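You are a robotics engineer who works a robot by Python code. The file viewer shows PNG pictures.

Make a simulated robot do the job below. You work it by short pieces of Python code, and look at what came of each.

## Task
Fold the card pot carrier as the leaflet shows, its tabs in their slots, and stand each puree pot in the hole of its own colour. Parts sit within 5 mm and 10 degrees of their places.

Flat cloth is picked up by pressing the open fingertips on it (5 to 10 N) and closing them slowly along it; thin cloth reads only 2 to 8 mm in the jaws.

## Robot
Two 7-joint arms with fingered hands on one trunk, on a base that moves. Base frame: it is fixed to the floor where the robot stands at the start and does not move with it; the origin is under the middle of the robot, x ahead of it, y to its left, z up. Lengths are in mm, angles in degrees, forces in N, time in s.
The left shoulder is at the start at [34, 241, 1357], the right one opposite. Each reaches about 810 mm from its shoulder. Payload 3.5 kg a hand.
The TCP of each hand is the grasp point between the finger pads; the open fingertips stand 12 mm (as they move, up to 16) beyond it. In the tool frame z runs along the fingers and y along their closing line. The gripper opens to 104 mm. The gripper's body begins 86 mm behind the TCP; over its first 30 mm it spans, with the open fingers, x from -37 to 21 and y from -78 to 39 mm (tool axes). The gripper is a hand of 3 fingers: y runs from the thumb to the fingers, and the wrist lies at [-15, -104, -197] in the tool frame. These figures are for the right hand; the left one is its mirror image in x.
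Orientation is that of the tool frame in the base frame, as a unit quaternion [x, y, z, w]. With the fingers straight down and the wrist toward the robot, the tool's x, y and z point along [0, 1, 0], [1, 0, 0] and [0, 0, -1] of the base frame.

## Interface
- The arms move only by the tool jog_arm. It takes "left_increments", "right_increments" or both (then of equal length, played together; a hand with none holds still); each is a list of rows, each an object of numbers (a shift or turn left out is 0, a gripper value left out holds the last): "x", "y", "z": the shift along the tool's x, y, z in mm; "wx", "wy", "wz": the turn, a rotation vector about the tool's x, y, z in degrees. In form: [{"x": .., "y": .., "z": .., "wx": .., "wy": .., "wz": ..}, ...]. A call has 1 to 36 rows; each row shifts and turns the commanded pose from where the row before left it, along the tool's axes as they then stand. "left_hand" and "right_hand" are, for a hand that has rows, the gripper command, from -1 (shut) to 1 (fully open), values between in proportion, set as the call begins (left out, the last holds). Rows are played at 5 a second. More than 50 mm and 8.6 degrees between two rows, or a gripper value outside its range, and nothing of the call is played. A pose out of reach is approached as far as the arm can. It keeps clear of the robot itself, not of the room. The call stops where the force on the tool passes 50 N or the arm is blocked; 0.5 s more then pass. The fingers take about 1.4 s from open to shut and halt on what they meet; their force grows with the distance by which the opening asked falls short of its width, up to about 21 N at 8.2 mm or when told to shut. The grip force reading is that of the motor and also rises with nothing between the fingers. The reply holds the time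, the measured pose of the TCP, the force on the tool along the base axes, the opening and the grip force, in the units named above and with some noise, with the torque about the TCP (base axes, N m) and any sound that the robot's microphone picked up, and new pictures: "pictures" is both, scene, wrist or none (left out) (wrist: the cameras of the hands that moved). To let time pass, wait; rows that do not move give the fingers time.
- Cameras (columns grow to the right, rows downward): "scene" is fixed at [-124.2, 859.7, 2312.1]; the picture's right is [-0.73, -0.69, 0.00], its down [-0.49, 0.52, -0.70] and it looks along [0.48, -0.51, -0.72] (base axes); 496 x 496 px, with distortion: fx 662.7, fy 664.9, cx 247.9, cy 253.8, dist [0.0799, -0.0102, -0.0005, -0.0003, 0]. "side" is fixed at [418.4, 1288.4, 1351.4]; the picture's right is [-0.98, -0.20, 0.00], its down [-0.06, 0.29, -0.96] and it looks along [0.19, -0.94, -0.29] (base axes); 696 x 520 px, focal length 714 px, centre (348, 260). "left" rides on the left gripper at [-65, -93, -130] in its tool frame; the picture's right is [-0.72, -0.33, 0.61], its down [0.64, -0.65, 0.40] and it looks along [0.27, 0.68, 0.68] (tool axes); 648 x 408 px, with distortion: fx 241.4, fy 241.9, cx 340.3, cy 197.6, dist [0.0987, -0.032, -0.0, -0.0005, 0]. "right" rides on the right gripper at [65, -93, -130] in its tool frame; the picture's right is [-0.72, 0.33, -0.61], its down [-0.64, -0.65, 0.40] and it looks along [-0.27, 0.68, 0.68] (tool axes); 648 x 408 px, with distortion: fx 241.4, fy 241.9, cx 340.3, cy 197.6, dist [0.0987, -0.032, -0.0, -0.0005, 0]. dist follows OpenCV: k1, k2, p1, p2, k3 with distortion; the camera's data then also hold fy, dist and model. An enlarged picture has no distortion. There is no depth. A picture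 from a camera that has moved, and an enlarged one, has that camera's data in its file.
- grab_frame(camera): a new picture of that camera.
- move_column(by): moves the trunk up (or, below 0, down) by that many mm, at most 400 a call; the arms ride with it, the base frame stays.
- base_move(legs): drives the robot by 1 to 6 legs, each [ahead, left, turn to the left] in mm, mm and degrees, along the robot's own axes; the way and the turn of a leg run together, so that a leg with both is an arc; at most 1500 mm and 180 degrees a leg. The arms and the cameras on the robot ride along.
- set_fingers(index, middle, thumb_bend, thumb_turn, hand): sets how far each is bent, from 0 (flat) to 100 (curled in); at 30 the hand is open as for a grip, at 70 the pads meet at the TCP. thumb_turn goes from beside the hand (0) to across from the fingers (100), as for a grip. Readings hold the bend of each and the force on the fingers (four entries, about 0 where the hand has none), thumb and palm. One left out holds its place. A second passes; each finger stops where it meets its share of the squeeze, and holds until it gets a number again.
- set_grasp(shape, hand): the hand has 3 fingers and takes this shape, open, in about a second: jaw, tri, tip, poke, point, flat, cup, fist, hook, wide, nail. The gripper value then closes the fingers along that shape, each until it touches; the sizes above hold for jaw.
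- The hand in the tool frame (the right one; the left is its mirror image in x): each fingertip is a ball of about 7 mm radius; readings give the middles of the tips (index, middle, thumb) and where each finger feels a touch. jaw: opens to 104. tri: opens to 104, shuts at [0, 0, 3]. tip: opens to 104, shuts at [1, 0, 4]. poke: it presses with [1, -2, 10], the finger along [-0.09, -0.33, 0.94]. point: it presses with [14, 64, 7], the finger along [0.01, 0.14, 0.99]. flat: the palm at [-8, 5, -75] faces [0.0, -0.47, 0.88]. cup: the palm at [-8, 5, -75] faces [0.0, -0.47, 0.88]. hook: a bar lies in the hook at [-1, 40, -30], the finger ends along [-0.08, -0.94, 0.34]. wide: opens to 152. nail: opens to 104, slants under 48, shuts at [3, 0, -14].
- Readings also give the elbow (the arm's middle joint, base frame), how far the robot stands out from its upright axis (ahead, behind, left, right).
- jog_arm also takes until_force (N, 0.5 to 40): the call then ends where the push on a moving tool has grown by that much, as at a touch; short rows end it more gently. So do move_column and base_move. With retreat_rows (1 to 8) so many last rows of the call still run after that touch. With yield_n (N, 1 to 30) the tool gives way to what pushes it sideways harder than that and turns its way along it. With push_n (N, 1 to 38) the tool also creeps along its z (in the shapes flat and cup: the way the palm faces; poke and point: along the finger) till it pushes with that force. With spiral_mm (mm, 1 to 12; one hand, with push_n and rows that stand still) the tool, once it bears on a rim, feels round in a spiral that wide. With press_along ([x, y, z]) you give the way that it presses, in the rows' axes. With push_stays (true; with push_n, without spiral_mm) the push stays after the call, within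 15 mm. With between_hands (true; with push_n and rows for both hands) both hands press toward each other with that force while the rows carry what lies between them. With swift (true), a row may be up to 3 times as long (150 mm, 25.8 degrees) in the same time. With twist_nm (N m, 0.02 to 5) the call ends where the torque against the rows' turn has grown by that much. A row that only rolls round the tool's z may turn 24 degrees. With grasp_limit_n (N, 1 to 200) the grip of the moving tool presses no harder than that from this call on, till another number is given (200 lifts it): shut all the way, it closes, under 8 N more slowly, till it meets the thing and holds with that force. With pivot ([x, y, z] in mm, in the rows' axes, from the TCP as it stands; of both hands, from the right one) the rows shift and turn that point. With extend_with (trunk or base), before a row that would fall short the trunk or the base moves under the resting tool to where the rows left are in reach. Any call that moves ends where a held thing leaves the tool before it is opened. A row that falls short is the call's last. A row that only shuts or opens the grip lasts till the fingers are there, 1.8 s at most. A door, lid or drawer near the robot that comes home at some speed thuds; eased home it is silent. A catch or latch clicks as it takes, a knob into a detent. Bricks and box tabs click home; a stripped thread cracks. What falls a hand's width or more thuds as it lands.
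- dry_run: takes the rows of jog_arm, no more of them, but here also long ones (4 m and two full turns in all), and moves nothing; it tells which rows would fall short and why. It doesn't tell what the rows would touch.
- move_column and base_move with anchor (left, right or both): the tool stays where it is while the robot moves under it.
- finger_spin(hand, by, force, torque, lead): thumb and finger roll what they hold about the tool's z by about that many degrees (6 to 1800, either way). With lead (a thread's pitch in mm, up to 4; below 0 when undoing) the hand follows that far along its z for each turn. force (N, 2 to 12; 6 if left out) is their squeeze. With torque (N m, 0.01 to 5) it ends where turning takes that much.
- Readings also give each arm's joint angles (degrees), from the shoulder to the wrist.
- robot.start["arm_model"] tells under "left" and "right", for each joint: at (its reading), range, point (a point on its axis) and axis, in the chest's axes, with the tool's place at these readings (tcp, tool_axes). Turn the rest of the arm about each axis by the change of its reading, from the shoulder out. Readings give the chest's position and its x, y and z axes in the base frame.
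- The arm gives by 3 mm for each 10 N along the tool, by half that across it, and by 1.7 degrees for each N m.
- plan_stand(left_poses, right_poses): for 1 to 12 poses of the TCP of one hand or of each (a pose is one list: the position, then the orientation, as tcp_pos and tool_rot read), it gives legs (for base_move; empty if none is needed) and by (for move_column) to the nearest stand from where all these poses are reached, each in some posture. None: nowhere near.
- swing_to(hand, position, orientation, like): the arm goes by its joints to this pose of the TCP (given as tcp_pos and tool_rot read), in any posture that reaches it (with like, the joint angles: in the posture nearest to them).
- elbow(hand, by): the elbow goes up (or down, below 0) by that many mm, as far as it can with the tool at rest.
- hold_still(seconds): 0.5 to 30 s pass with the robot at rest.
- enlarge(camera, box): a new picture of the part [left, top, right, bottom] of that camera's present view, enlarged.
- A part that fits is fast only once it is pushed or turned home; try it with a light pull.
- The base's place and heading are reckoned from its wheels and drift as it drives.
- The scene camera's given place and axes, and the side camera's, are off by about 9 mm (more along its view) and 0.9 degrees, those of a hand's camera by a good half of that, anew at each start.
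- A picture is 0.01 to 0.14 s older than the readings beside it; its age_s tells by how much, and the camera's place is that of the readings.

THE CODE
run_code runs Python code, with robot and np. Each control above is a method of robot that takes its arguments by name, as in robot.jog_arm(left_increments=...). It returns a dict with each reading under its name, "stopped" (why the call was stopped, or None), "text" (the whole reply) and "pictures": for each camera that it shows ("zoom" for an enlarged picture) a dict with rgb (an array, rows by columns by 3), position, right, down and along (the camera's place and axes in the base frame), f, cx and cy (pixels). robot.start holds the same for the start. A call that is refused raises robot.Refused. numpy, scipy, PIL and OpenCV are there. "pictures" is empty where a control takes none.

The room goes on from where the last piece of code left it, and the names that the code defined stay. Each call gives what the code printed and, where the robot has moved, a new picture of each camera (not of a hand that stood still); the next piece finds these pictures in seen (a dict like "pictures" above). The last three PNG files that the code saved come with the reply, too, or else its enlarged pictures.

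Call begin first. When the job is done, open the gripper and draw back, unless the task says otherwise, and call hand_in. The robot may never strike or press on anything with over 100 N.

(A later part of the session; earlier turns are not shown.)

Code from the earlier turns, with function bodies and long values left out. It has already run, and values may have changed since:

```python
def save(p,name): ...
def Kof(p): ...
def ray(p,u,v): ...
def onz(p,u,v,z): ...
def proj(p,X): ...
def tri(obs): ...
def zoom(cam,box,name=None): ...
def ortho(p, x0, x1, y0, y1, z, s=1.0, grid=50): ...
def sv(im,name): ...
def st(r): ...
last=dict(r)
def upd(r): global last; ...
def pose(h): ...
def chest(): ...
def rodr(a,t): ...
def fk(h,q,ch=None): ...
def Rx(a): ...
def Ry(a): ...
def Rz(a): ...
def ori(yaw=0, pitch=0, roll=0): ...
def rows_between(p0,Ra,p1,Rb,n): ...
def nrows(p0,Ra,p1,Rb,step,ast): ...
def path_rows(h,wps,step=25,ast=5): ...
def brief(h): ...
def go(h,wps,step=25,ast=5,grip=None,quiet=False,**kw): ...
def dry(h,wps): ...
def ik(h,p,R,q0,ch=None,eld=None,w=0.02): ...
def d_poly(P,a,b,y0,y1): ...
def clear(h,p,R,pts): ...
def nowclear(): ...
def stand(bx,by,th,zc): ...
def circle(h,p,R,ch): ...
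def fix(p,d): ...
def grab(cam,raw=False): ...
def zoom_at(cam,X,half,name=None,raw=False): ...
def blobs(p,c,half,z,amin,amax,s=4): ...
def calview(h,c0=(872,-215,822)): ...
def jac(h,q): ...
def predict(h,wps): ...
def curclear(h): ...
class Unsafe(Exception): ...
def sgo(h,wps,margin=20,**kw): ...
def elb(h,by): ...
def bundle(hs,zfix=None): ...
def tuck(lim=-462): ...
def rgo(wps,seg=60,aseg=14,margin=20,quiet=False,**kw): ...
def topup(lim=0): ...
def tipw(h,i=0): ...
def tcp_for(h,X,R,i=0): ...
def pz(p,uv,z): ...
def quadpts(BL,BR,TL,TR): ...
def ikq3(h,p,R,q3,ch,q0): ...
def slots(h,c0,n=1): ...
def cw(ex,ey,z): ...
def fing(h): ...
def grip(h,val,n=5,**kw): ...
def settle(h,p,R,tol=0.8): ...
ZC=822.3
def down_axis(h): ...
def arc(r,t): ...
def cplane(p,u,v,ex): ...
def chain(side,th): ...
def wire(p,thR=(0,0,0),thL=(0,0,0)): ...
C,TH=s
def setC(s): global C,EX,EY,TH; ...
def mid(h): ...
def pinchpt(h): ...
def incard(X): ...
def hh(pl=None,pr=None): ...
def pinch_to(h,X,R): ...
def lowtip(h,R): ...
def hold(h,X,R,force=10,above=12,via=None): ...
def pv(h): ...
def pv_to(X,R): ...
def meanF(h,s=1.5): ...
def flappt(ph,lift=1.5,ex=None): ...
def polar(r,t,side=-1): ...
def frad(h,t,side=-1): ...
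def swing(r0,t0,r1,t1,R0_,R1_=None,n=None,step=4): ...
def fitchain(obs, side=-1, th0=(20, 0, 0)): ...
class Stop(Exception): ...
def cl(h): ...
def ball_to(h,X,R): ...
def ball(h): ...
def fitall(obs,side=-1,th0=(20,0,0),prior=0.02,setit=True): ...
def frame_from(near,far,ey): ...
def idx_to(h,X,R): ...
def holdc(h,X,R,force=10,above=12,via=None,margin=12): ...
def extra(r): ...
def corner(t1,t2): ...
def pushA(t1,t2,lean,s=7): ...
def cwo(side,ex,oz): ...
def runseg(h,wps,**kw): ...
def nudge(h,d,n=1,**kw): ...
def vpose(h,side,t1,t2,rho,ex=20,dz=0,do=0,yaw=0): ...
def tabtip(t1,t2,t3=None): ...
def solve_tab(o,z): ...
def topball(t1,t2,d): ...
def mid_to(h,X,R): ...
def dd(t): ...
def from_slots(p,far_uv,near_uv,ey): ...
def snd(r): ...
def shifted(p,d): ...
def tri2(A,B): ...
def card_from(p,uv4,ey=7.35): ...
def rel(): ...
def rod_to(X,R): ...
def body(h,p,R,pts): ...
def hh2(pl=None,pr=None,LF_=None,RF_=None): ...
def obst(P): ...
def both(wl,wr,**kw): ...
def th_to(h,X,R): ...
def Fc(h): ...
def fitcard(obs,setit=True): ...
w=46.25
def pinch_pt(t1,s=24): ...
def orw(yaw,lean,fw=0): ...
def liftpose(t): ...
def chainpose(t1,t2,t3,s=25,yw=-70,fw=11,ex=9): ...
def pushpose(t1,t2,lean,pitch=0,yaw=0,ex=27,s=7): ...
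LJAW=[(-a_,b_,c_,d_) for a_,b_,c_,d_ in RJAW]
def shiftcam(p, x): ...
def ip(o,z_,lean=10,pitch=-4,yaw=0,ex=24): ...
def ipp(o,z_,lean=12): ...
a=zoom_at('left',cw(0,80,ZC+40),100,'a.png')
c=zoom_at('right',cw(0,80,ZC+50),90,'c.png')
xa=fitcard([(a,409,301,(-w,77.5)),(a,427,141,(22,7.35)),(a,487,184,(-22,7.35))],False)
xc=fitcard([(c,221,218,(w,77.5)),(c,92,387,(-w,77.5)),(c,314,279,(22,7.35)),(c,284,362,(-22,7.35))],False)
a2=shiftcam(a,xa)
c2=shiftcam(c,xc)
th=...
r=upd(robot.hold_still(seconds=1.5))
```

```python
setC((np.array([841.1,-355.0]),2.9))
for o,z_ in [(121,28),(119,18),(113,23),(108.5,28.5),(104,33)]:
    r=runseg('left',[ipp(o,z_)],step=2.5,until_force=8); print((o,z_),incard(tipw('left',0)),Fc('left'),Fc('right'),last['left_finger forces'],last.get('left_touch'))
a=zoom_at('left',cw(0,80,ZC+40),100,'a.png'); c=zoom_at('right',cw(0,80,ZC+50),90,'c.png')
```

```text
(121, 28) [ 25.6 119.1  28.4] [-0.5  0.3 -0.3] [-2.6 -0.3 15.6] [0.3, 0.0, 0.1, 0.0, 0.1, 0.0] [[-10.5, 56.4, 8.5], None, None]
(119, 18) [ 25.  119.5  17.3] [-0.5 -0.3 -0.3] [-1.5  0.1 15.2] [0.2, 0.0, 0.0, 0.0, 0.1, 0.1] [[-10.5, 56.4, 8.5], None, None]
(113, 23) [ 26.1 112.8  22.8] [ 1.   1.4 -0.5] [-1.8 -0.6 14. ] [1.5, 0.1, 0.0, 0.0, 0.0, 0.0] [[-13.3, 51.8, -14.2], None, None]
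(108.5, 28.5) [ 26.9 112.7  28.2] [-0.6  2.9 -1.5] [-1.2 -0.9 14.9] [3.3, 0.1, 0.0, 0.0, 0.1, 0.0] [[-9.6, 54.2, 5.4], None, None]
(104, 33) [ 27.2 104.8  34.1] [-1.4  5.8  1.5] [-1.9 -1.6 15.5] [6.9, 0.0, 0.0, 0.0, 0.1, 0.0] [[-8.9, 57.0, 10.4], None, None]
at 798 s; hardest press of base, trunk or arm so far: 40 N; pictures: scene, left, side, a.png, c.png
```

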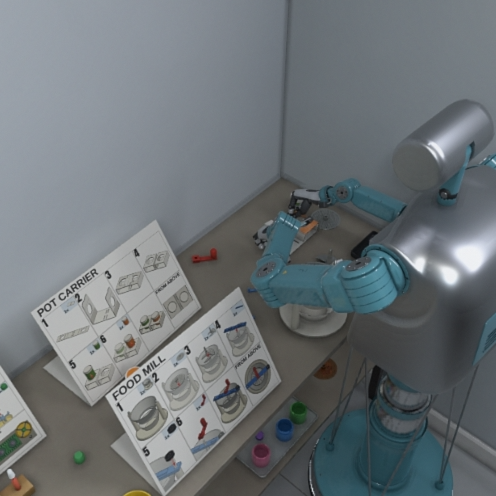

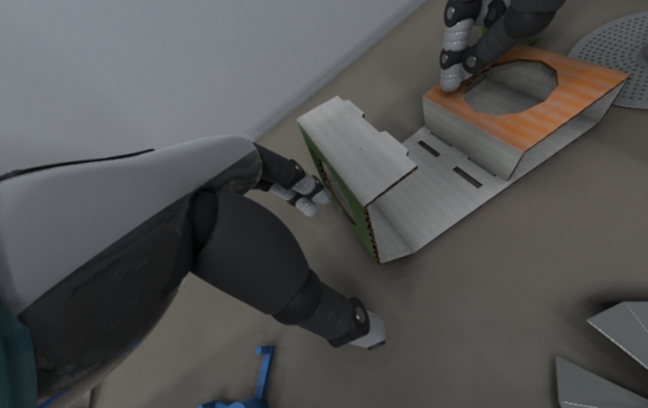

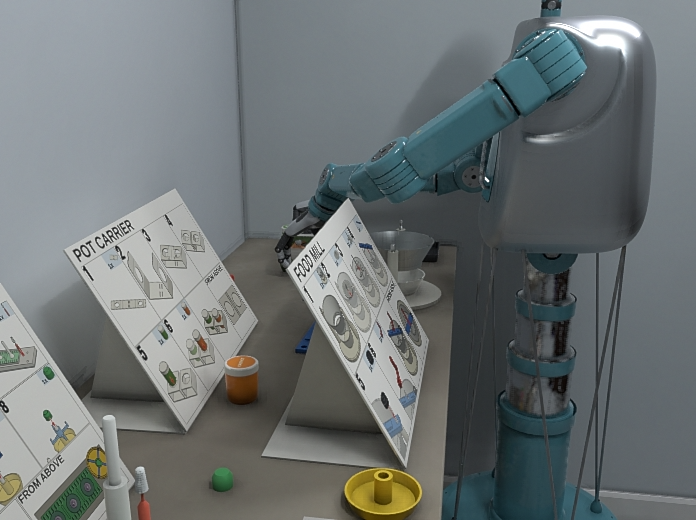

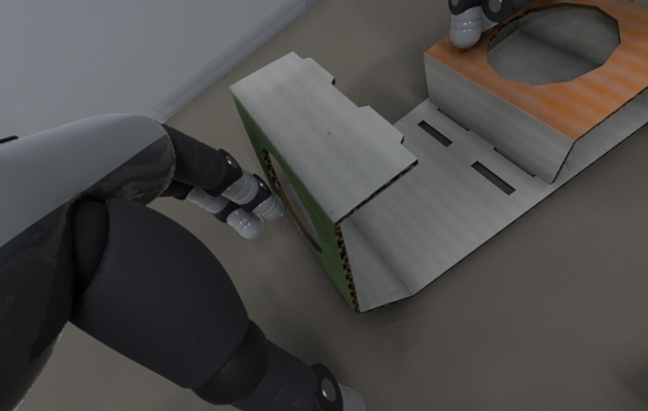

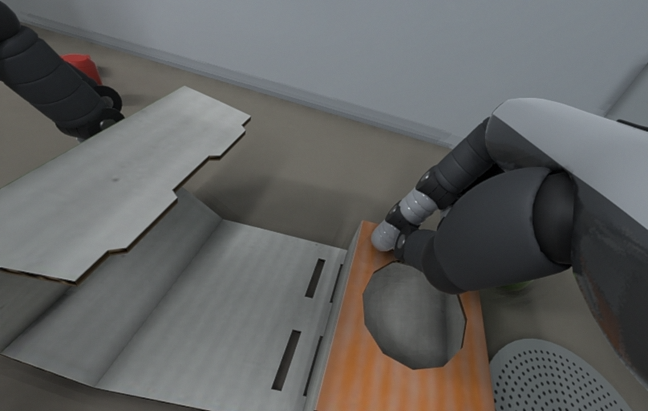

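```python
xa=fitcard([(a,415,294,(-w,77.5)),(a,434,134,(22,7.35)),(a,493,178,(-22,7.35))],False)
xc=fitcard([(c,222,218,(w,77.5)),(c,93,386,(-w,77.5)),(c,314,278,(22,7.35)),(c,286,360,(-22,7.35))],False)
a2=shiftcam(a,xa); c2=shiftcam(c,xc)
th=fitchain([(a2,361,311,1,-1),(a2,339,225,2,-1),(a2,418,161,3,-1),(a2,293,53,3,1),(c2,250,119,3,1),(c2,76,285,3,-1)],1,(40,70,85)); print(chain(1,th))
for o,z_ in [(112,31),(121,22),(120,12)]:
    r=runseg('left',[ipp(o,z_)],step=3.5,until_force=8); print((o,z_),incard(tipw('left',0)),Fc('left'),last['left_finger forces'])
a=zoom_at('left',cw(0,80,ZC+40),100,'a.png'); c=zoom_at('right',cw(0,80,ZC+50),90,'c.png')
```

```text
card [ 843.2 -358.     3.6] rms 0.72
card [ 842.  -356.     2.8] rms 0.5
angles [47.3 54.8 90.5] rms 0.51
[[ 77.5   0. ]
 [100.6  25. ]
 [ 86.   92.9]
 [ 53.8  85.7]]
(112, 31) [ 27.  105.4  32.6] [0.6 2.1 1.6] [2.8, 0.1, 0.0, 0.0, 0.0, 0.0]
(121, 22) [ 23.9 123.5  20.8] [-0.1  0.6 -0.3] [0.1, 0.0, 0.0, 0.0, 0.1, 0.1]
(120, 12) [ 25.8 117.9  11.8] [-0.2 -1.6 -0.5] [0.0, 0.0, 0.0, 0.1, 0.0, 0.0]
at 802 s; hardest press of base, trunk or arm so far: 40 N; pictures: scene, left, side, a.png, c.png
```

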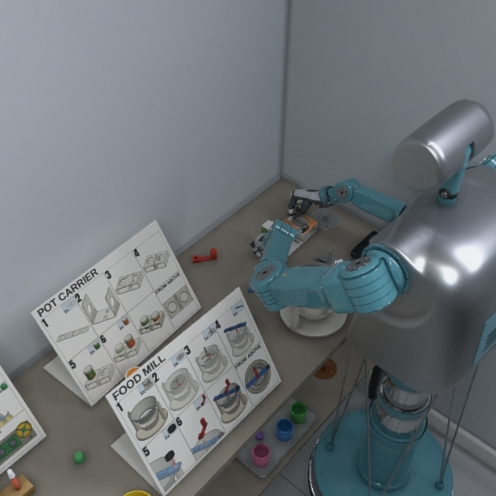

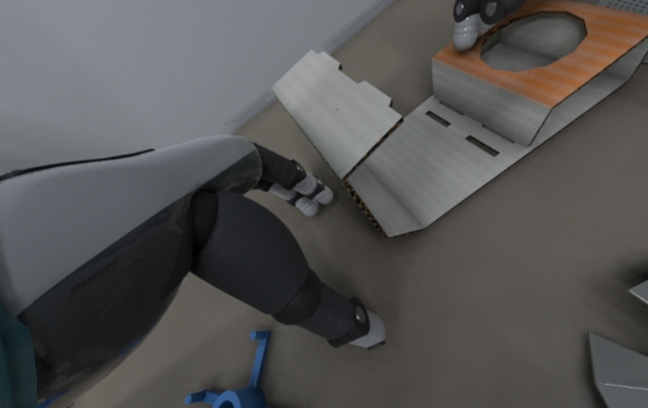

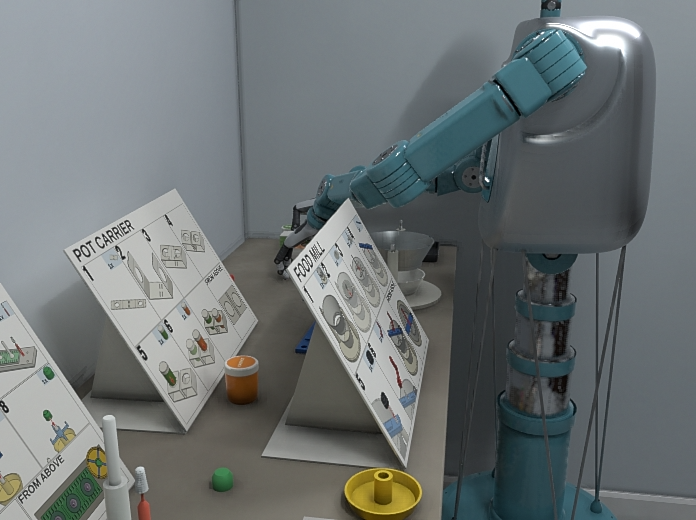

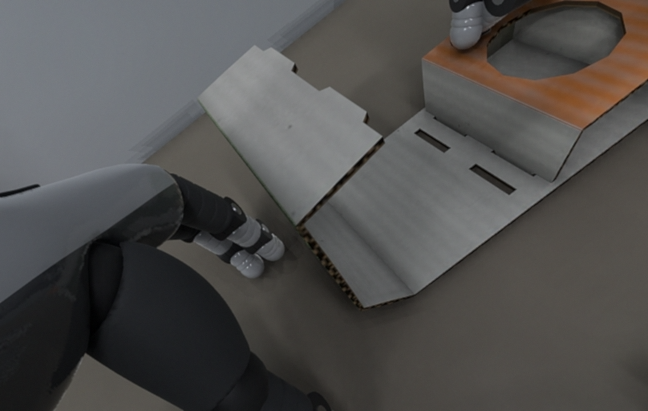

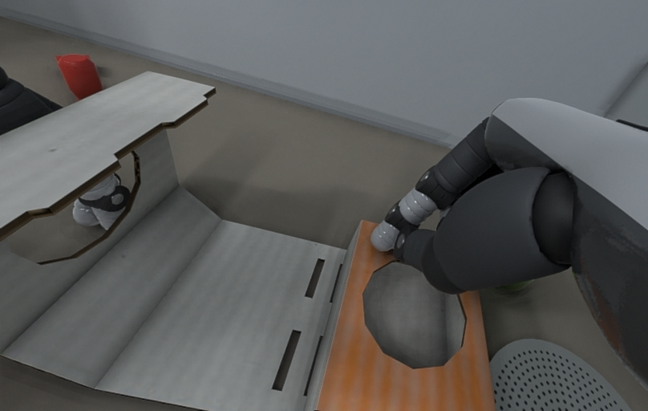

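```python
setC((np.array([842.5,-357.0]),3.1))
for o,z_ in [(109,14),(104,19),(98,23.5),(91,26.5),(84,27.5)]:
    r=runseg('left',[ipp(o,z_)],step=2.5,until_force=8); print((o,z_),incard(tipw('left',0)),Fc('left'),Fc('right'),last['left_finger forces'],last.get('left_touch'),hh2(LF_=LJAW))
a=zoom_at('left',cw(0,50,ZC+40),100,'a.png'); c=zoom_at('right',cw(0,40,ZC+50),90,'c.png')
```

```text
(109, 14) [ 25.9 110.5  13.7] [-0.7 -0.8  0. ] [-1.7 -2.3 16.2] [0.0, 0.0, 0.1, 0.0, 0.0, 0.0] [[-12.5, 57.9, 9.4], None, None] (58, (5, 5))
(104, 19) [ 25.3 107.   16.3] [ 0.5  2.5 -1. ] [-2.1  0.  14.9] [2.8, 0.0, 0.1, 0.1, 0.1, 0.0] [[-10.8, 51.4, -3.3], None, None] (55, (5, 5))
(98, 23.5) [29.1 96.8 23.6] [ 1.3  3.2 -2.4] [-2.3 -1.6 15.5] [4.1, 0.0, 0.0, 0.1, 0.0, 0.0] [[-10.3, 51.4, 0.2], None, None] (47, (5, 5))
(91, 26.5) [26.5 89.9 27.4] [ 1.1  3.4 -2.1] [-2.6 -2.4 15.8] [4.0, 0.0, 0.0, 0.0, 0.1, 0.0] [[-11.3, 55.6, 0.0], None, None] (42, (5, 5))
(84, 27.5) [24.7 85.2 28.1] [ 0.8  3.7 -1.1] [-1.5 -2.1 16.4] [4.2, 0.1, 0.1, 0.1, 0.0, 0.1] [[-11.0, 55.2, 2.6], None, None] (37, (5, 5))
at 808 s; hardest press of base, trunk or arm so far: 40 N; pictures: scene, left, side, a.png, c.png
```

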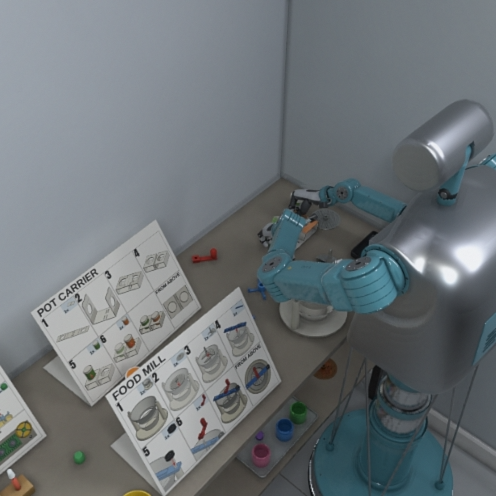

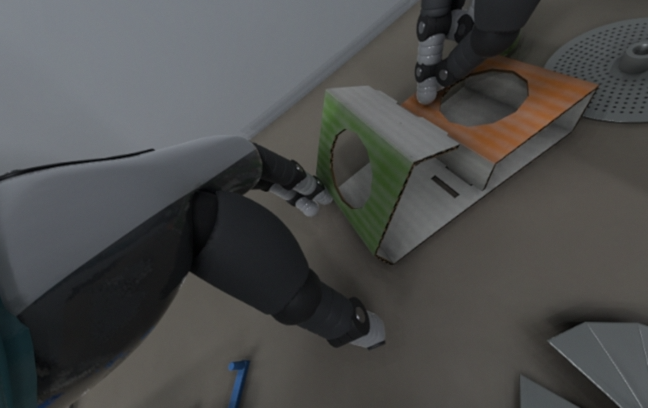

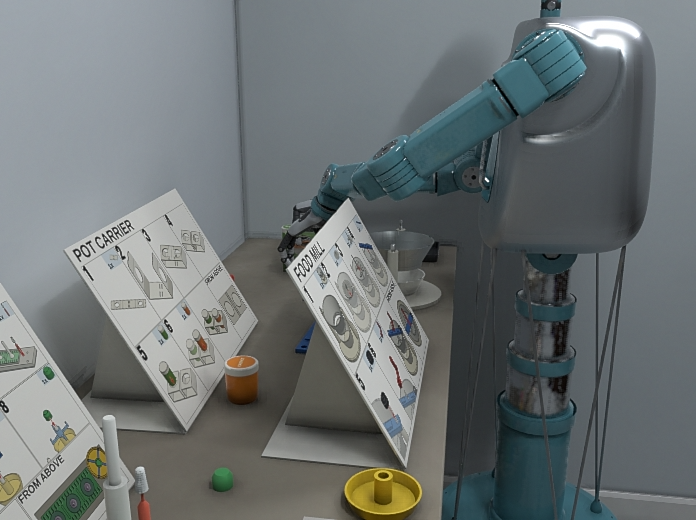

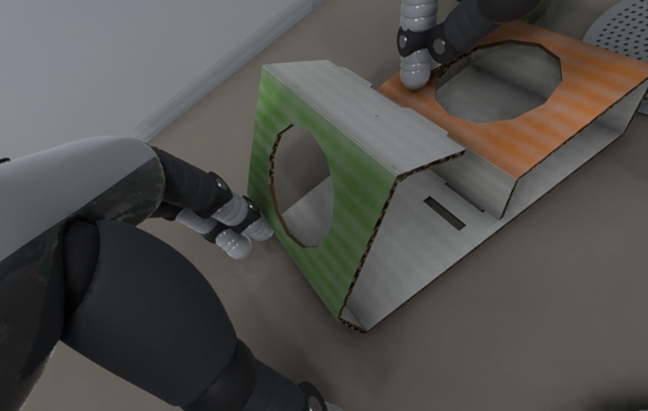

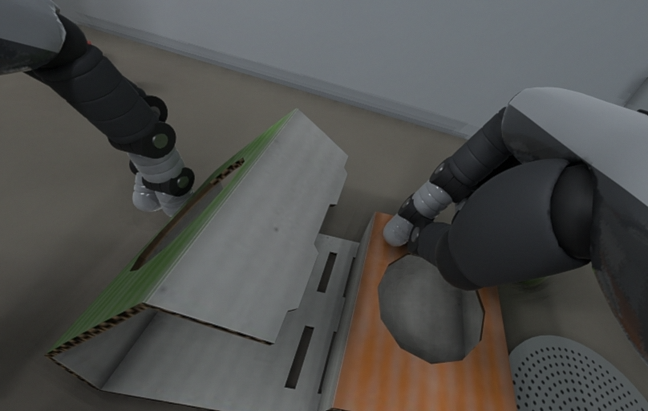

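```python
xa=fitcard([(a,367,331,(-w,77.5)),(a,445,214,(-22,7.35))],False)
xc=fitcard([(c,101,390,(-w,77.5)),(c,327,272,(22,7.35)),(c,300,357,(-22,7.35))],False)
a2=shiftcam(a,xa); c2=shiftcam(c,xc)
th=fitchain([(a2,343,319,1,-1),(a2,401,179,2,-1),(a2,463,154,3,-1),(c2,54,355,1,-1),(c2,152,307,2,-1),(c2,272,345,3,-1)],1,(85,47,88)); print(chain(1,th))
T3=float(th[2])
for t in (90,95,100,104): print(t,tabtip(t,th[1]).round(1))
```

```text
card [ 844.5 -360.2    3.6] rms 0.74
card [ 842.7 -358.4    4.4] rms 0.55
angles [85.5 42.2 89.2] rms 0.67
[[77.5  0. ]
 [80.2 33.9]
 [37.6 88.9]
 [11.3 69. ]]
90 [ 4.2 62. ]
95 [-0.9 55.3]
100 [-5.5 48.3]
104 [-8.6 42.4]
at 808 s; hardest press of base, trunk or arm so far: 40 N; pictures: none, as the robot has not moved
```

```python
for o,z_ in [(79,27.5),(74.5,27)]:
    r=runseg('left',[ipp(o,z_)],step=2.5,until_force=8); print((o,z_),incard(tipw('left',0)),Fc('left'),Fc('right'),last['left_finger forces'],hh2(LF_=LJAW))
c0=zoom_at('right',cw(0,30,ZC+40),80,'b.png')
r=runseg('left',[ipp(92,29),ipp(98,60,8)],step=5)
a=zoom_at('left',cw(0,30,ZC+35),90,'a.png'); c=zoom_at('right',cw(0,30,ZC+40),85,'c.png')
```

```text
(79, 27.5) [24.3 80.1 27.5] [-1.   4.7  0. ] [-1.1 -2.3 15.5] [5.4, 0.0, 0.0, 0.0, 0.0, 0.1] (31, (5, 5))
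(74.5, 27) [24.7 73.7 28.1] [-1.2  4.7  0.6] [-1.  -2.1 14.4] [5.2, 0.0, 0.1, 0.0, 0.0, 0.1] (26, (5, 5))
at 813 s; hardest press of base, trunk or arm so far: 40 N; pictures: scene, left, side, b.png, a.png, c.png
```

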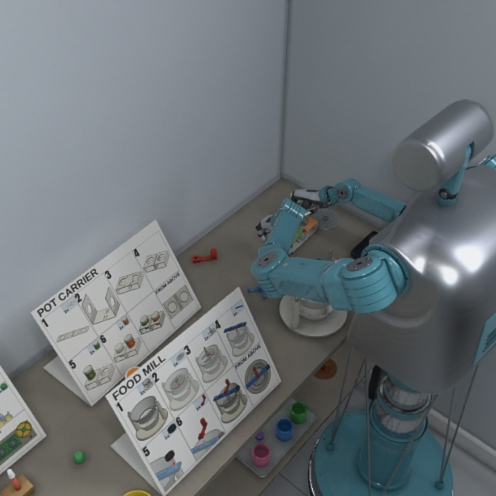

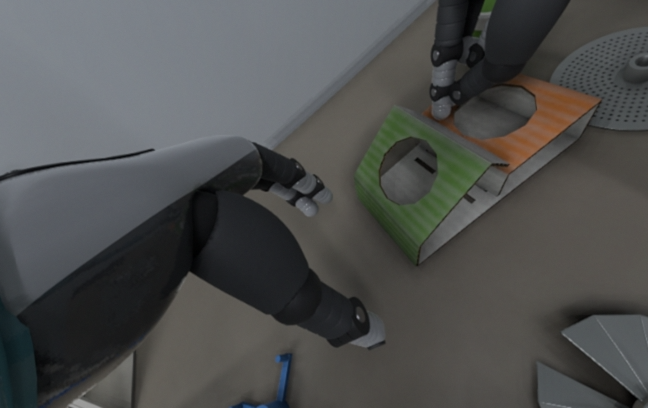

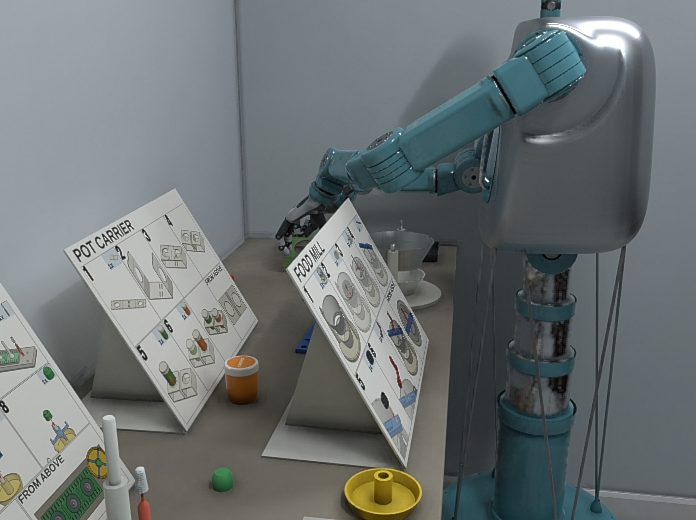

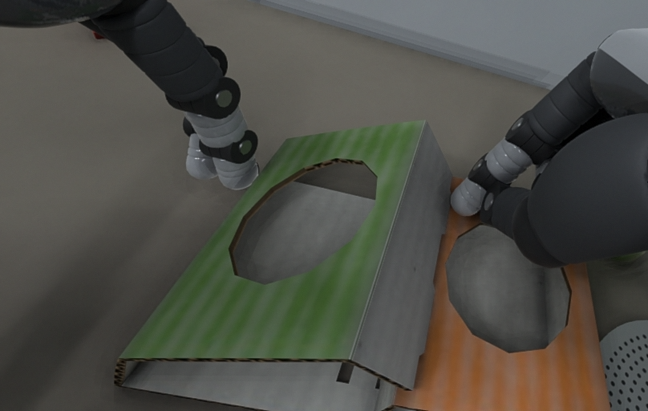

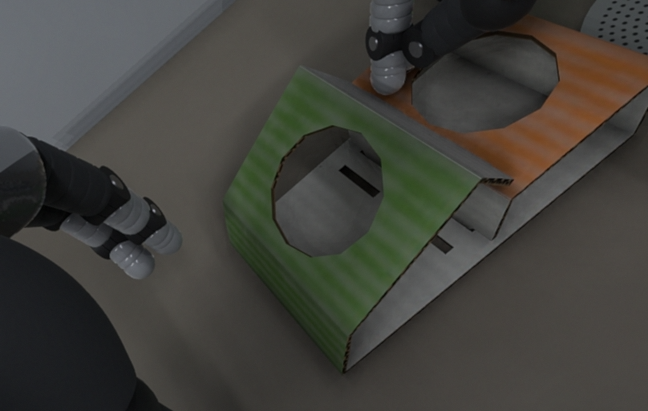

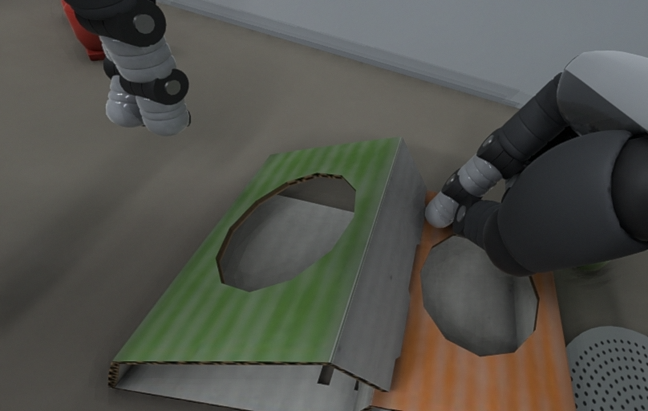

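```python
print(incard(onz(a,346,372,ZC)),incard(onz(a,359,181,ZC)),incard(onz(a,449,250,ZC)),incard(onz(c,116,388,ZC)),incard(onz(c,324,383,ZC)))
xa=fitcard([(a,346,372,(-w,77.5)),(a,359,181,(22,7.35)),(a,449,250,(-35,7.35))],False)
xc=fitcard([(c,116,388,(-w,77.5)),(c,324,383,(-35,7.35))],False)
setC((xa[:2].copy(),float(xa[2])))
a2=shiftcam(a,xa); c2=shiftcam(c,xc)
th=fitchain([(a2,351,340,1,-1),(a2,483,181,2,-1),(a2,511,185,3,-1),(c2,118,365,1,-1),(c2,329,365,2,-1),(c2,385,391,3,-1)],1,(95,42,88)); print(chain(1,th),tabtip(*th))
sv(wire(a2,(86,94,85),th),'a.png'); sv(wire(c2,(86,94,85),th),'c.png')
```

```text
[-46.8  72.7   0. ] [23.2  5.8  0. ] [-33.1   4.2   0. ] [-47.2  72.6   0. ] [-33.9   4.9   0. ]
card [ 844.5 -359.3    5.1] rms 0.44
card [ 844.2 -359.1    5.1] rms 0.73
angles [109.5  43.5  85.2] rms 0.51
[[ 77.5   0. ]
 [ 66.1  32. ]
 [  4.2  63.5]
 [-13.2  35.5]] [-14.5  33.3]
at 813 s; hardest press of base, trunk or arm so far: 40 N; pictures: a.png, c.png
```

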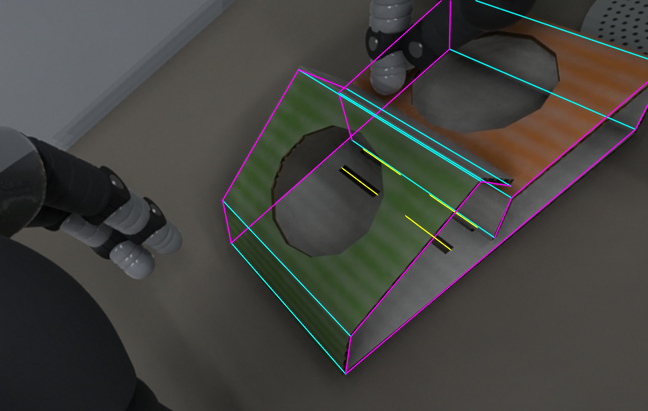

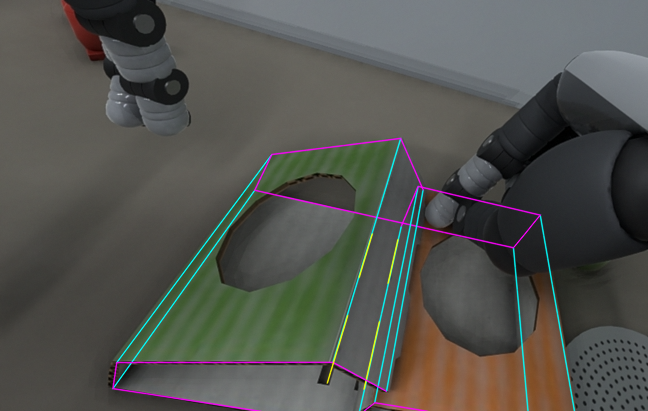

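```python
def mp(o,z_,lean,pitch,yaw,ex=0): return mid_to('left',cwo(1,ex,(o,z_)),ori(TH+yaw,pitch,-lean))
out=[]
for lean in (6,12,18):
  for pitch in (0,-6,-12):
    for yaw in (-10,-20,-30):
        wp=[mp(o,z_,lean,pitch,yaw) for o,z_ in [(52,80),(47,38),(72,39)]]
        w_,err,el,q=predict('left',wp); out.append((min(hh2(pl=x,LF_=LJAW)[0] for x in wp),lean,pitch,yaw,w_['millleaf'],w_['mill'],round(err,1),incard(wp[1][0]+wp[1][1]@np.array([-6.5,52,4.4])),incard(wp[1][0]+wp[1][1]@np.array([0,-52.4,3.4]))))
for o in sorted(out,key=lambda x:-x[0]): print(o)
```

```text
(48, 18, 0, -30, 27, 28, np.float64(0.0), array([-9. , 32.8, 43.3]), array([-96.2,  90.6,  42.3]))
(48, 18, -6, -30, 30, 48, np.float64(0.0), array([-9. , 32.9, 43.4]), array([-93.9,  93.3,  52.7]))
(47, 12, 0, -30, 29, 29, np.float64(0.0), array([-9.2, 32.4, 41.6]), array([-96.4,  90.3,  41.2]))
(46, 18, 0, -20, 31, 20, np.float64(0.0), array([-6.4, 31.5, 43.3]), array([-102.3,   73.3,   42.3]))
(46, 18, -12, -30, 39, 67, np.float64(0.0), array([-9. , 32.9, 43.5]), array([-90.6,  95.2,  63. ]))
(45, 12, -6, -30, 34, 48, np.float64(0.0), array([-9.2, 32.4, 41.6]), array([-94.6,  92. ,  51.9]))
(44, 6, 0, -30, 33, 29, np.float64(0.0), array([-9.4, 32.2, 39.7]), array([-96.5,  90.1,  40.1]))
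(44, 18, -6, -20, 32, 40, np.float64(0.0), array([-6.4, 31.5, 43.4]), array([-100.5,   76.2,   52.7]))
(43, 6, -6, -30, 41, 49, np.float64(0.0), array([-9.4, 32.2, 39.8]), array([-95.3,  90.7,  51. ]))
(43, 12, -12, -30, 40, 67, np.float64(0.0), array([-9.2, 32.5, 41.7]), array([-91.9,  93. ,  62.5]))
(42, 12, 0, -20, 35, 24, np.float64(0.0), array([-6.6, 31. , 41.6]), array([-102.4,   72.9,   41.2]))
(40, 18, -12, -20, 39, 60, np.float64(0.0), array([-6.4, 31.5, 43.5]), array([-97.6,  78.8,  63. ]))
(36, 6, 0, -20, 41, 28, np.float64(0.0), array([-6.6, 30.8, 39.7]), array([-102.5,   72.7,   40.1]))
(34, 12, -6, -20, 39, 44, np.float64(0.0), array([-6.6, 31.1, 41.6]), array([-101. ,   74.8,   51.9]))
(33, 6, -12, -30, 42, 68, np.float64(0.0), array([-9.4, 32.2, 39.9]), array([-93.2,  90.8,  61.8]))
(33, 18, 0, -10, 38, 17, np.float64(0.0), array([-3.6, 30.6, 43.3]), array([-105.3,   55.1,   42.3]))
(28, 12, -12, -20, 42, 63, np.float64(0.0), array([-6.5, 31.1, 41.7]), array([-98.5,  76.3,  62.5]))
(28, 18, -6, -10, 39, 35, np.float64(0.0), array([-3.6, 30.6, 43.4]), array([-104. ,   58.4,   52.7]))
(27, 6, -6, -20, 43, 48, np.float64(0.0), array([-6.7, 30.8, 39.8]), array([-101.5,   73.5,   51. ]))
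(27, 12, 0, -10, 41, 24, np.float64(0.0), array([-3.7, 30.1, 41.6]), array([-105.4,   54.7,   41.2]))
(26, 18, -12, -10, 41, 53, np.float64(0.0), array([-3.6, 30.7, 43.5]), array([-101.7,   61.3,   63. ]))
(24, 6, 0, -10, 44, 31, np.float64(0.0), array([-3.7, 29.9, 39.7]), array([-105.4,   54.5,   40.1]))
(19, 12, -6, -10, 42, 42, np.float64(0.0), array([-3.7, 30.2, 41.6]), array([-104.3,   56.9,   51.9]))
(18, 6, -12, -20, 45, 67, np.float64(0.0), array([-6.6, 30.8, 39.9]), array([-99.4,  74. ,  61.8]))
(14, 12, -12, -10, 44, 61, np.float64(0.0), array([-3.7, 30.2, 41.7]), array([-102.1,   58.8,   62.5]))
(13, 6, -6, -10, 45, 50, np.float64(0.0), array([-3.7, 29.9, 39.8]), array([-104.5,   55.5,   51. ]))
(6, 6, -12, -10, 47, 68, np.float64(0.0), array([-3.7, 29.9, 39.9]), array([-102.6,   56.3,   61.8]))
at 813 s; hardest press of base, trunk or arm so far: 40 N; pictures: none, as the robot has not moved
```

```python
def mpp(o,z_,ex=2): return mp(o,z_,12,-3,-24,ex)
r=sgo('left',[mpp(90,85),mpp(56,82)],margin=12,step=8,ast=3,until_force=3)
r=sgo('left',[mpp(46,37)],margin=12,step=4,until_force=2.5); print([incard(tipw('left',i)) for i in (0,1)],hh2(LF_=LJAW))
c0=zoom_at('right',cw(0,40,ZC+40),80,'b.png')
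for o,z_ in [(55,37.5),(62,38),(68,38.5)]:
    r=runseg('left',[mpp(o,z_)],step=2.5,until_force=8); print((o,z_),incard(tipw('left',1)),Fc('left'),Fc('right'),last['left_finger forces'])
a=zoom_at('left',cw(0,30,ZC+35),90,'a.png'); c=zoom_at('right',cw(0,30,ZC+40),85,'c.png')
```

```text
L t 816.4 p [787.6, -295.3, 913.8] F [-0.1, 0.0, 0.0] w 88.9 ff 0.1 el [587.5, 35.6, 1149.0] q [60.5, 5.7, -81.0, 71.5, 35.3, -54.9, 59.8] 
   elbow forecast [ 585.6   31.9 1149.2] min clear millleaf 38
L t 819.2 p [791.5, -304.8, 867.2] F [0.4, 0.8, -0.7] w 88.9 ff 0.0 el [574.2, 3.7, 1131.7] q [57.2, 0.7, -81.8, 59.7, 34.8, -47.4, 56.1] 
   elbow forecast [ 574.1    7.  1135.8] min clear mill 42
[array([-4.7, 31.5, 38.5]), array([ 3.6, 46.2, 35.3])] (40, (5, 5))
(55, 37.5) [ 1.7 53.4 38.3] [-0.2 -0.7  1.4] [-0.8 -0.6 14.9] [0.1, 2.3, 0.0, 0.0, 0.0, 0.0]
(62, 38) [ 0.4 64.8 38.2] [-0.5 -2.1  0.9] [-2.2 -0.3 16.9] [0.0, 1.8, 0.0, 0.0, 0.0, 0.1]
(68, 38.5) [-0.3 68.7 36.9] [-0.3 -1.3 -0.2] [-1.5  0.3 16.6] [0.0, 1.7, 0.0, 0.0, 0.0, 0.1]
at 823 s; hardest press of base, trunk or arm so far: 40 N; pictures: scene, left, side, b.png, a.png, c.png
```

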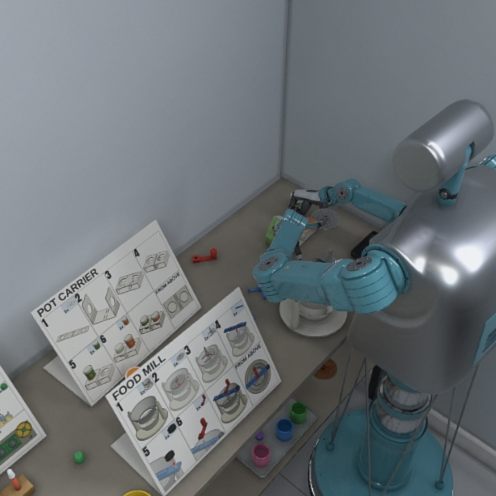

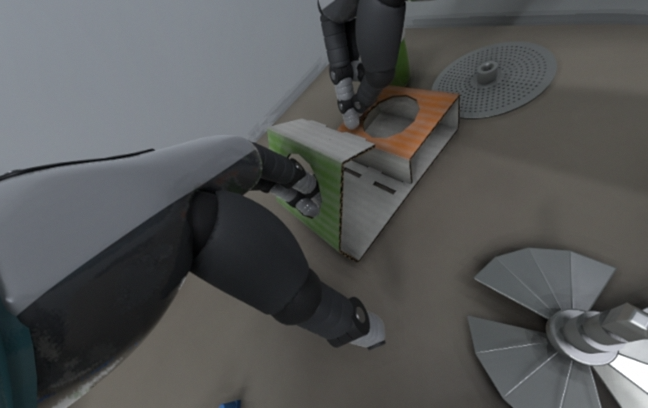

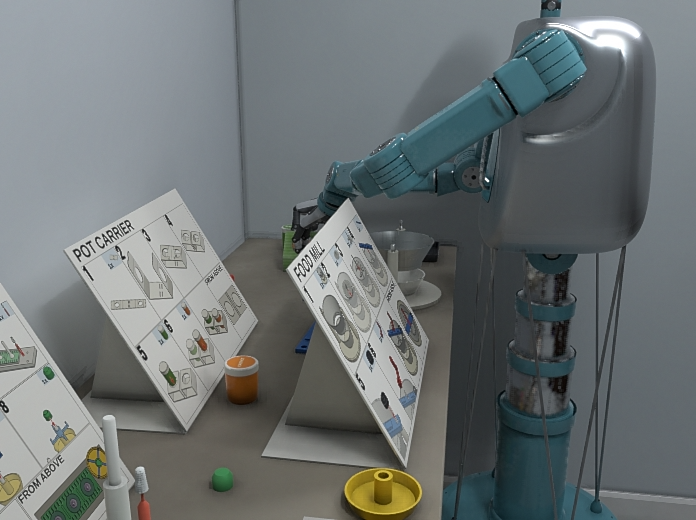

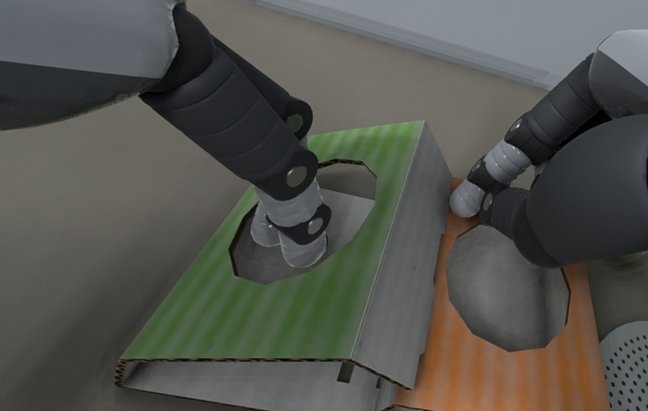

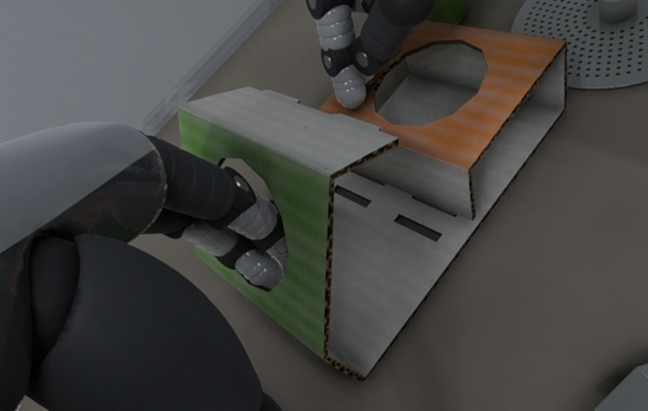

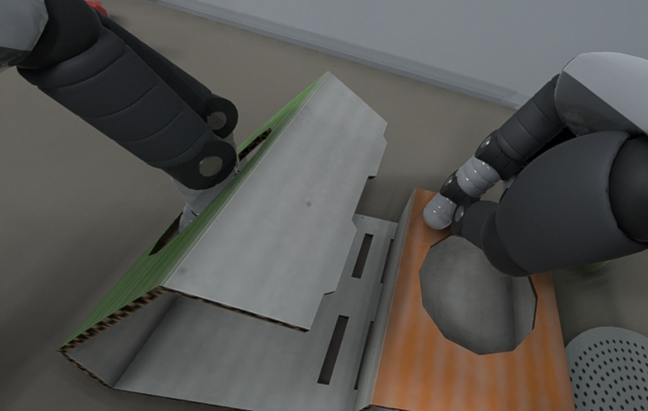

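```python
xc=fitcard([(c,114,389,(-w,77.5)),(c,362,256,(22,7.35)),(c,333,350,(-22,7.35))],False); c2=shiftcam(c,xc)
th=fitchain([(c2,63,352,1,-1),(c2,167,290,2,-1),(c2,308,331,3,-1)],1,(82,42,88))
r=runseg('left',[mpp(58,41),mpp(62,56),mpp(78,80)],step=4,until_force=3); print(Fc('left'))
a=zoom_at('left',cw(0,30,ZC+35),90,'a.png'); c=zoom_at('right',cw(0,30,ZC+40),85,'c.png')
```

```text
card [ 843.5 -359.4    5.1] rms 0.89
angles [88.5 37.5 88.8] rms 0.54
[ 0.5  0.4 -0.1]
at 826 s; hardest press of base, trunk or arm so far: 40 N; pictures: scene, left, side, a.png, c.png
```

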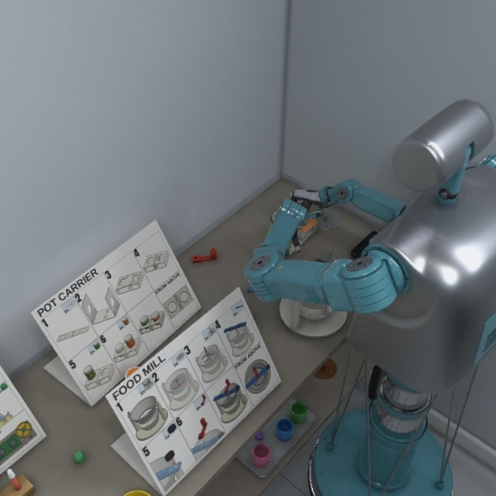

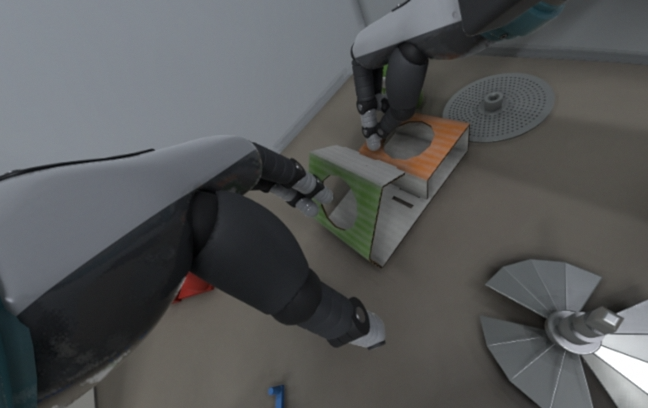

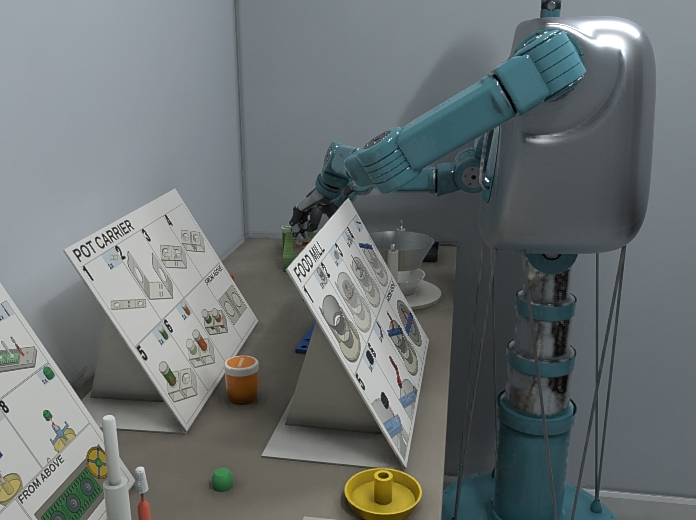

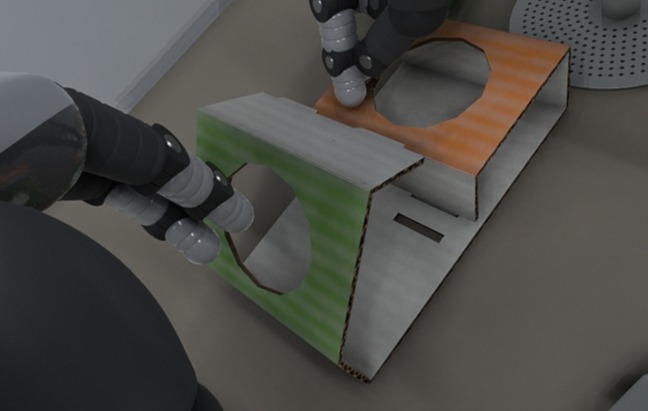

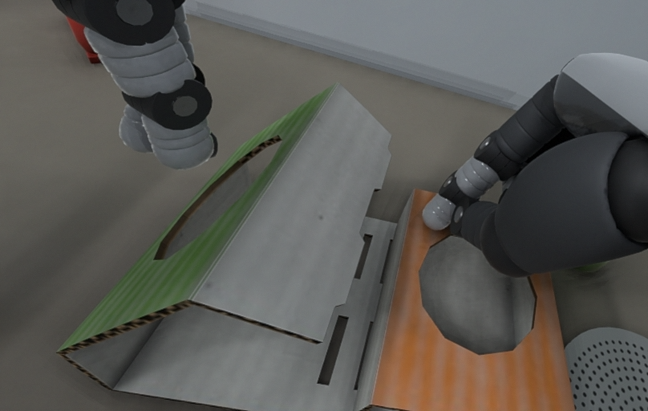

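```python
xa=fitcard([(a,371,379,(-w,77.5)),(a,419,228,(-22,7.35))],False)
xc=fitcard([(c,113,389,(-w,77.5)),(c,333,350,(-22,7.35))],False)
xc=fitcard([(c,113,389,(-w,77.5)),(c,333,350,(-22,7.35)),(c,362,256,(22,7.35))],False)
setC((np.array([844.0,-359.4]),5.1))
a2=shiftcam(a,xa); c2=shiftcam(c,xc)
th=fitchain([(a2,345,362,1,-1),(a2,372,193,2,-1),(a2,423,162,3,-1),(c2,63,353,1,-1),(c2,192,303,2,-1),(c2,320,344,3,-1)],1,(88,42,88)); print(chain(1,th),tabtip(*th))
T3=float(th[2]); print(solve_tab(8.35,0))
def tp(t1,t2,d,lean,pitch,yaw,ex=32,dz=0): return idx_to('left',cwo(1,ex,topball(t1,t2,d)+[0,dz]),ori(TH+yaw,pitch,-lean))
out=[]
for lean in (10,18):
  for pitch in (0,-6):
    for yaw in (-25,-35,-45):
        wp=[tp(88,t2,56,lean,pitch,yaw) for t2 in (40,65,92)]
        w_,err,el,q=predict('left',wp); out.append((min(hh2(pl=x,LF_=LJAW) for x in wp),lean,pitch,yaw,w_['millleaf'],w_['mill'],round(err,1),incard(wp[2][0]+wp[2][1]@np.array([11,52.7,4.3])),incard(wp[2][0]+wp[2][1]@np.array([0,-52.4,3.4]))))
for o in sorted(out,key=lambda x:-x[0][0]): print(o)
print(topball(88,92,56))
```

```text
card [ 844.2 -359.3    4.8] rms 0.76
card [ 843.7 -360.     4.6] rms 0.77
card [ 843.9 -359.4    5.1] rms 0.73
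angles [87.5 43.2 88.3] rms 0.61
[[77.5  0. ]
 [79.  34. ]
 [33.6 86.6]
 [ 8.  65.8]] [ 6.  64.2]
[86.4 92.4]
((33, (7, 11)), 10, 0, -35, 34, 66, np.float64(0.0), array([43. , 35.5, 39.4]), array([-49.3,  87.1,  42.2]))
((33, (7, 11)), 10, 0, -45, 33, 59, np.float64(0.0), array([45. , 33.4, 39.4]), array([-36.8, 100.2,  42.2]))
((33, (5, 5)), 10, -6, -35, 36, 81, np.float64(0.0), array([43. , 35.5, 39.3]), array([-47.6,  88.2,  52.9]))
((33, (7, 11)), 10, -6, -45, 34, 73, np.float64(8.0), array([45. , 33.4, 39.3]), array([-35. , 101. ,  52.9]))
((33, (7, 11)), 18, 0, -35, 32, 65, np.float64(0.0), array([42.7, 35.1, 37.1]), array([-49.3,  87.1,  41.4]))
((33, (7, 11)), 18, 0, -45, 32, 63, np.float64(1.1), array([44.7, 33.1, 37.1]), array([-36.9, 100.2,  41.4]))
((33, (7, 11)), 18, -6, -35, 34, 80, np.float64(0.0), array([42.7, 35.1, 36.9]), array([-46.8,  89.4,  51.6]))
((33, (7, 11)), 18, -6, -45, 33, 66, np.float64(25.6), array([44.6, 33. , 36.9]), array([-34. , 102.1,  51.6]))
((32, (5, 5)), 18, 0, -25, 32, 59, np.float64(0.0), array([40.3, 36.8, 37.1]), array([-59.2,  72. ,  41.4]))
((32, (5, 5)), 18, -6, -25, 34, 80, np.float64(0.0), array([40.3, 36.7, 36.9]), array([-57.2,  74.7,  51.6]))
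((17, (5, 5)), 10, 0, -25, 34, 65, np.float64(0.0), array([40.6, 37.2, 39.4]), array([-59.2,  72. ,  42.2]))
((14, (5, 5)), 10, -6, -25, 38, 82, np.float64(0.0), array([40.6, 37.2, 39.3]), array([-57.8,  73.4,  52.9]))
[22.7 42. ]
at 826 s; hardest press of base, trunk or arm so far: 40 N; pictures: none, as the robot has not moved
```

```python
r=runseg('left',[mpp(80,100,20)],step=8)
r=upd(robot.set_grasp(shape='tip',hand='left')); grip('left',0.72,8)
def tpp(t2,d=56,dz=0,t1=87.5): return tp(t1,t2,d,12,-5,-35,32,dz)
r=sgo('left',[tpp(33,58)],margin=12,step=6,ast=3,until_force=3); print(incard(tipw('left',0)),hh2(LF_=LJAW))
for t2,d in [(43,57),(52,56.5),(62,56),(72,55.5),(81,55)]:
    r=runseg('left',[tpp(t2,d)],step=3,until_force=6); print(t2,incard(tipw('left',0)),Fc('left'),last['left_finger forces'],hh2(LF_=LJAW))
a=zoom_at('left',cw(-20,20,ZC+20),60,'a.png'); c=zoom_at('right',cw(-10,15,ZC+20),60,'c.png')
```

```text
L t 829.7 p [803.7, -268.0, 930.6] F [1.2, -0.1, -0.6] w 89.0 ff 0.1 el [589.9, 50.9, 1160.0] q [62.3, 9.9, -79.2, 74.4, 39.2, -55.5, 56.1] 
   tips [[0.7, 51.6, 3.8], [9.7, -3.8, -46.8], [-0.5, -52.1, 3.4]] ff [0.1, 0.0, 0.1, 0.0, 0.1, 0.0] bend [36.0, 93.0, 36.0, 98.0] w 89.0
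L t 831.3 p [828.0, -276.8, 920.2] F [0.2, 0.1, 0.1] w 89.0 ff 0.0 el [599.0, 24.4, 1170.4] q [65.4, 4.0, -79.3, 56.1, 58.2, -47.5, 29.2] 
   elbow forecast [ 597.2   23.8 1171.2] min clear millleaf 51
[32.8 53.7 89.7] (72, (7, 12))
43 [32.  50.8 80. ] [0.4 0.7 1.1] [0.3, 0.0, 0.1, 0.0, 0.0, 0.1] (65, (7, 12))
52 [31.8 39.5 77. ] [ 0.2 -0.1  0.1] [0.3, 0.0, 0.0, 0.0, 0.0, 0.0] (55, (7, 12))
62 [30.8 36.5 69.7] [-0.2 -0.4  1.2] [0.7, 0.0, 0.0, 0.0, 0.1, 0.0] (50, (7, 11))
72 [33.1 29.6 61.2] [0.5 0.4 0.1] [0.9, 0.1, 0.0, 0.0, 0.1, 0.1] (39, (7, 11))
81 [30.6 25.5 52.1] [0.2 1.1 1.3] [0.9, 0.1, 0.0, 0.1, 0.0, 0.0] (33, (7, 11))
at 837 s; hardest press of base, trunk or arm so far: 40 N; pictures: scene, left, side, a.png, c.png
```

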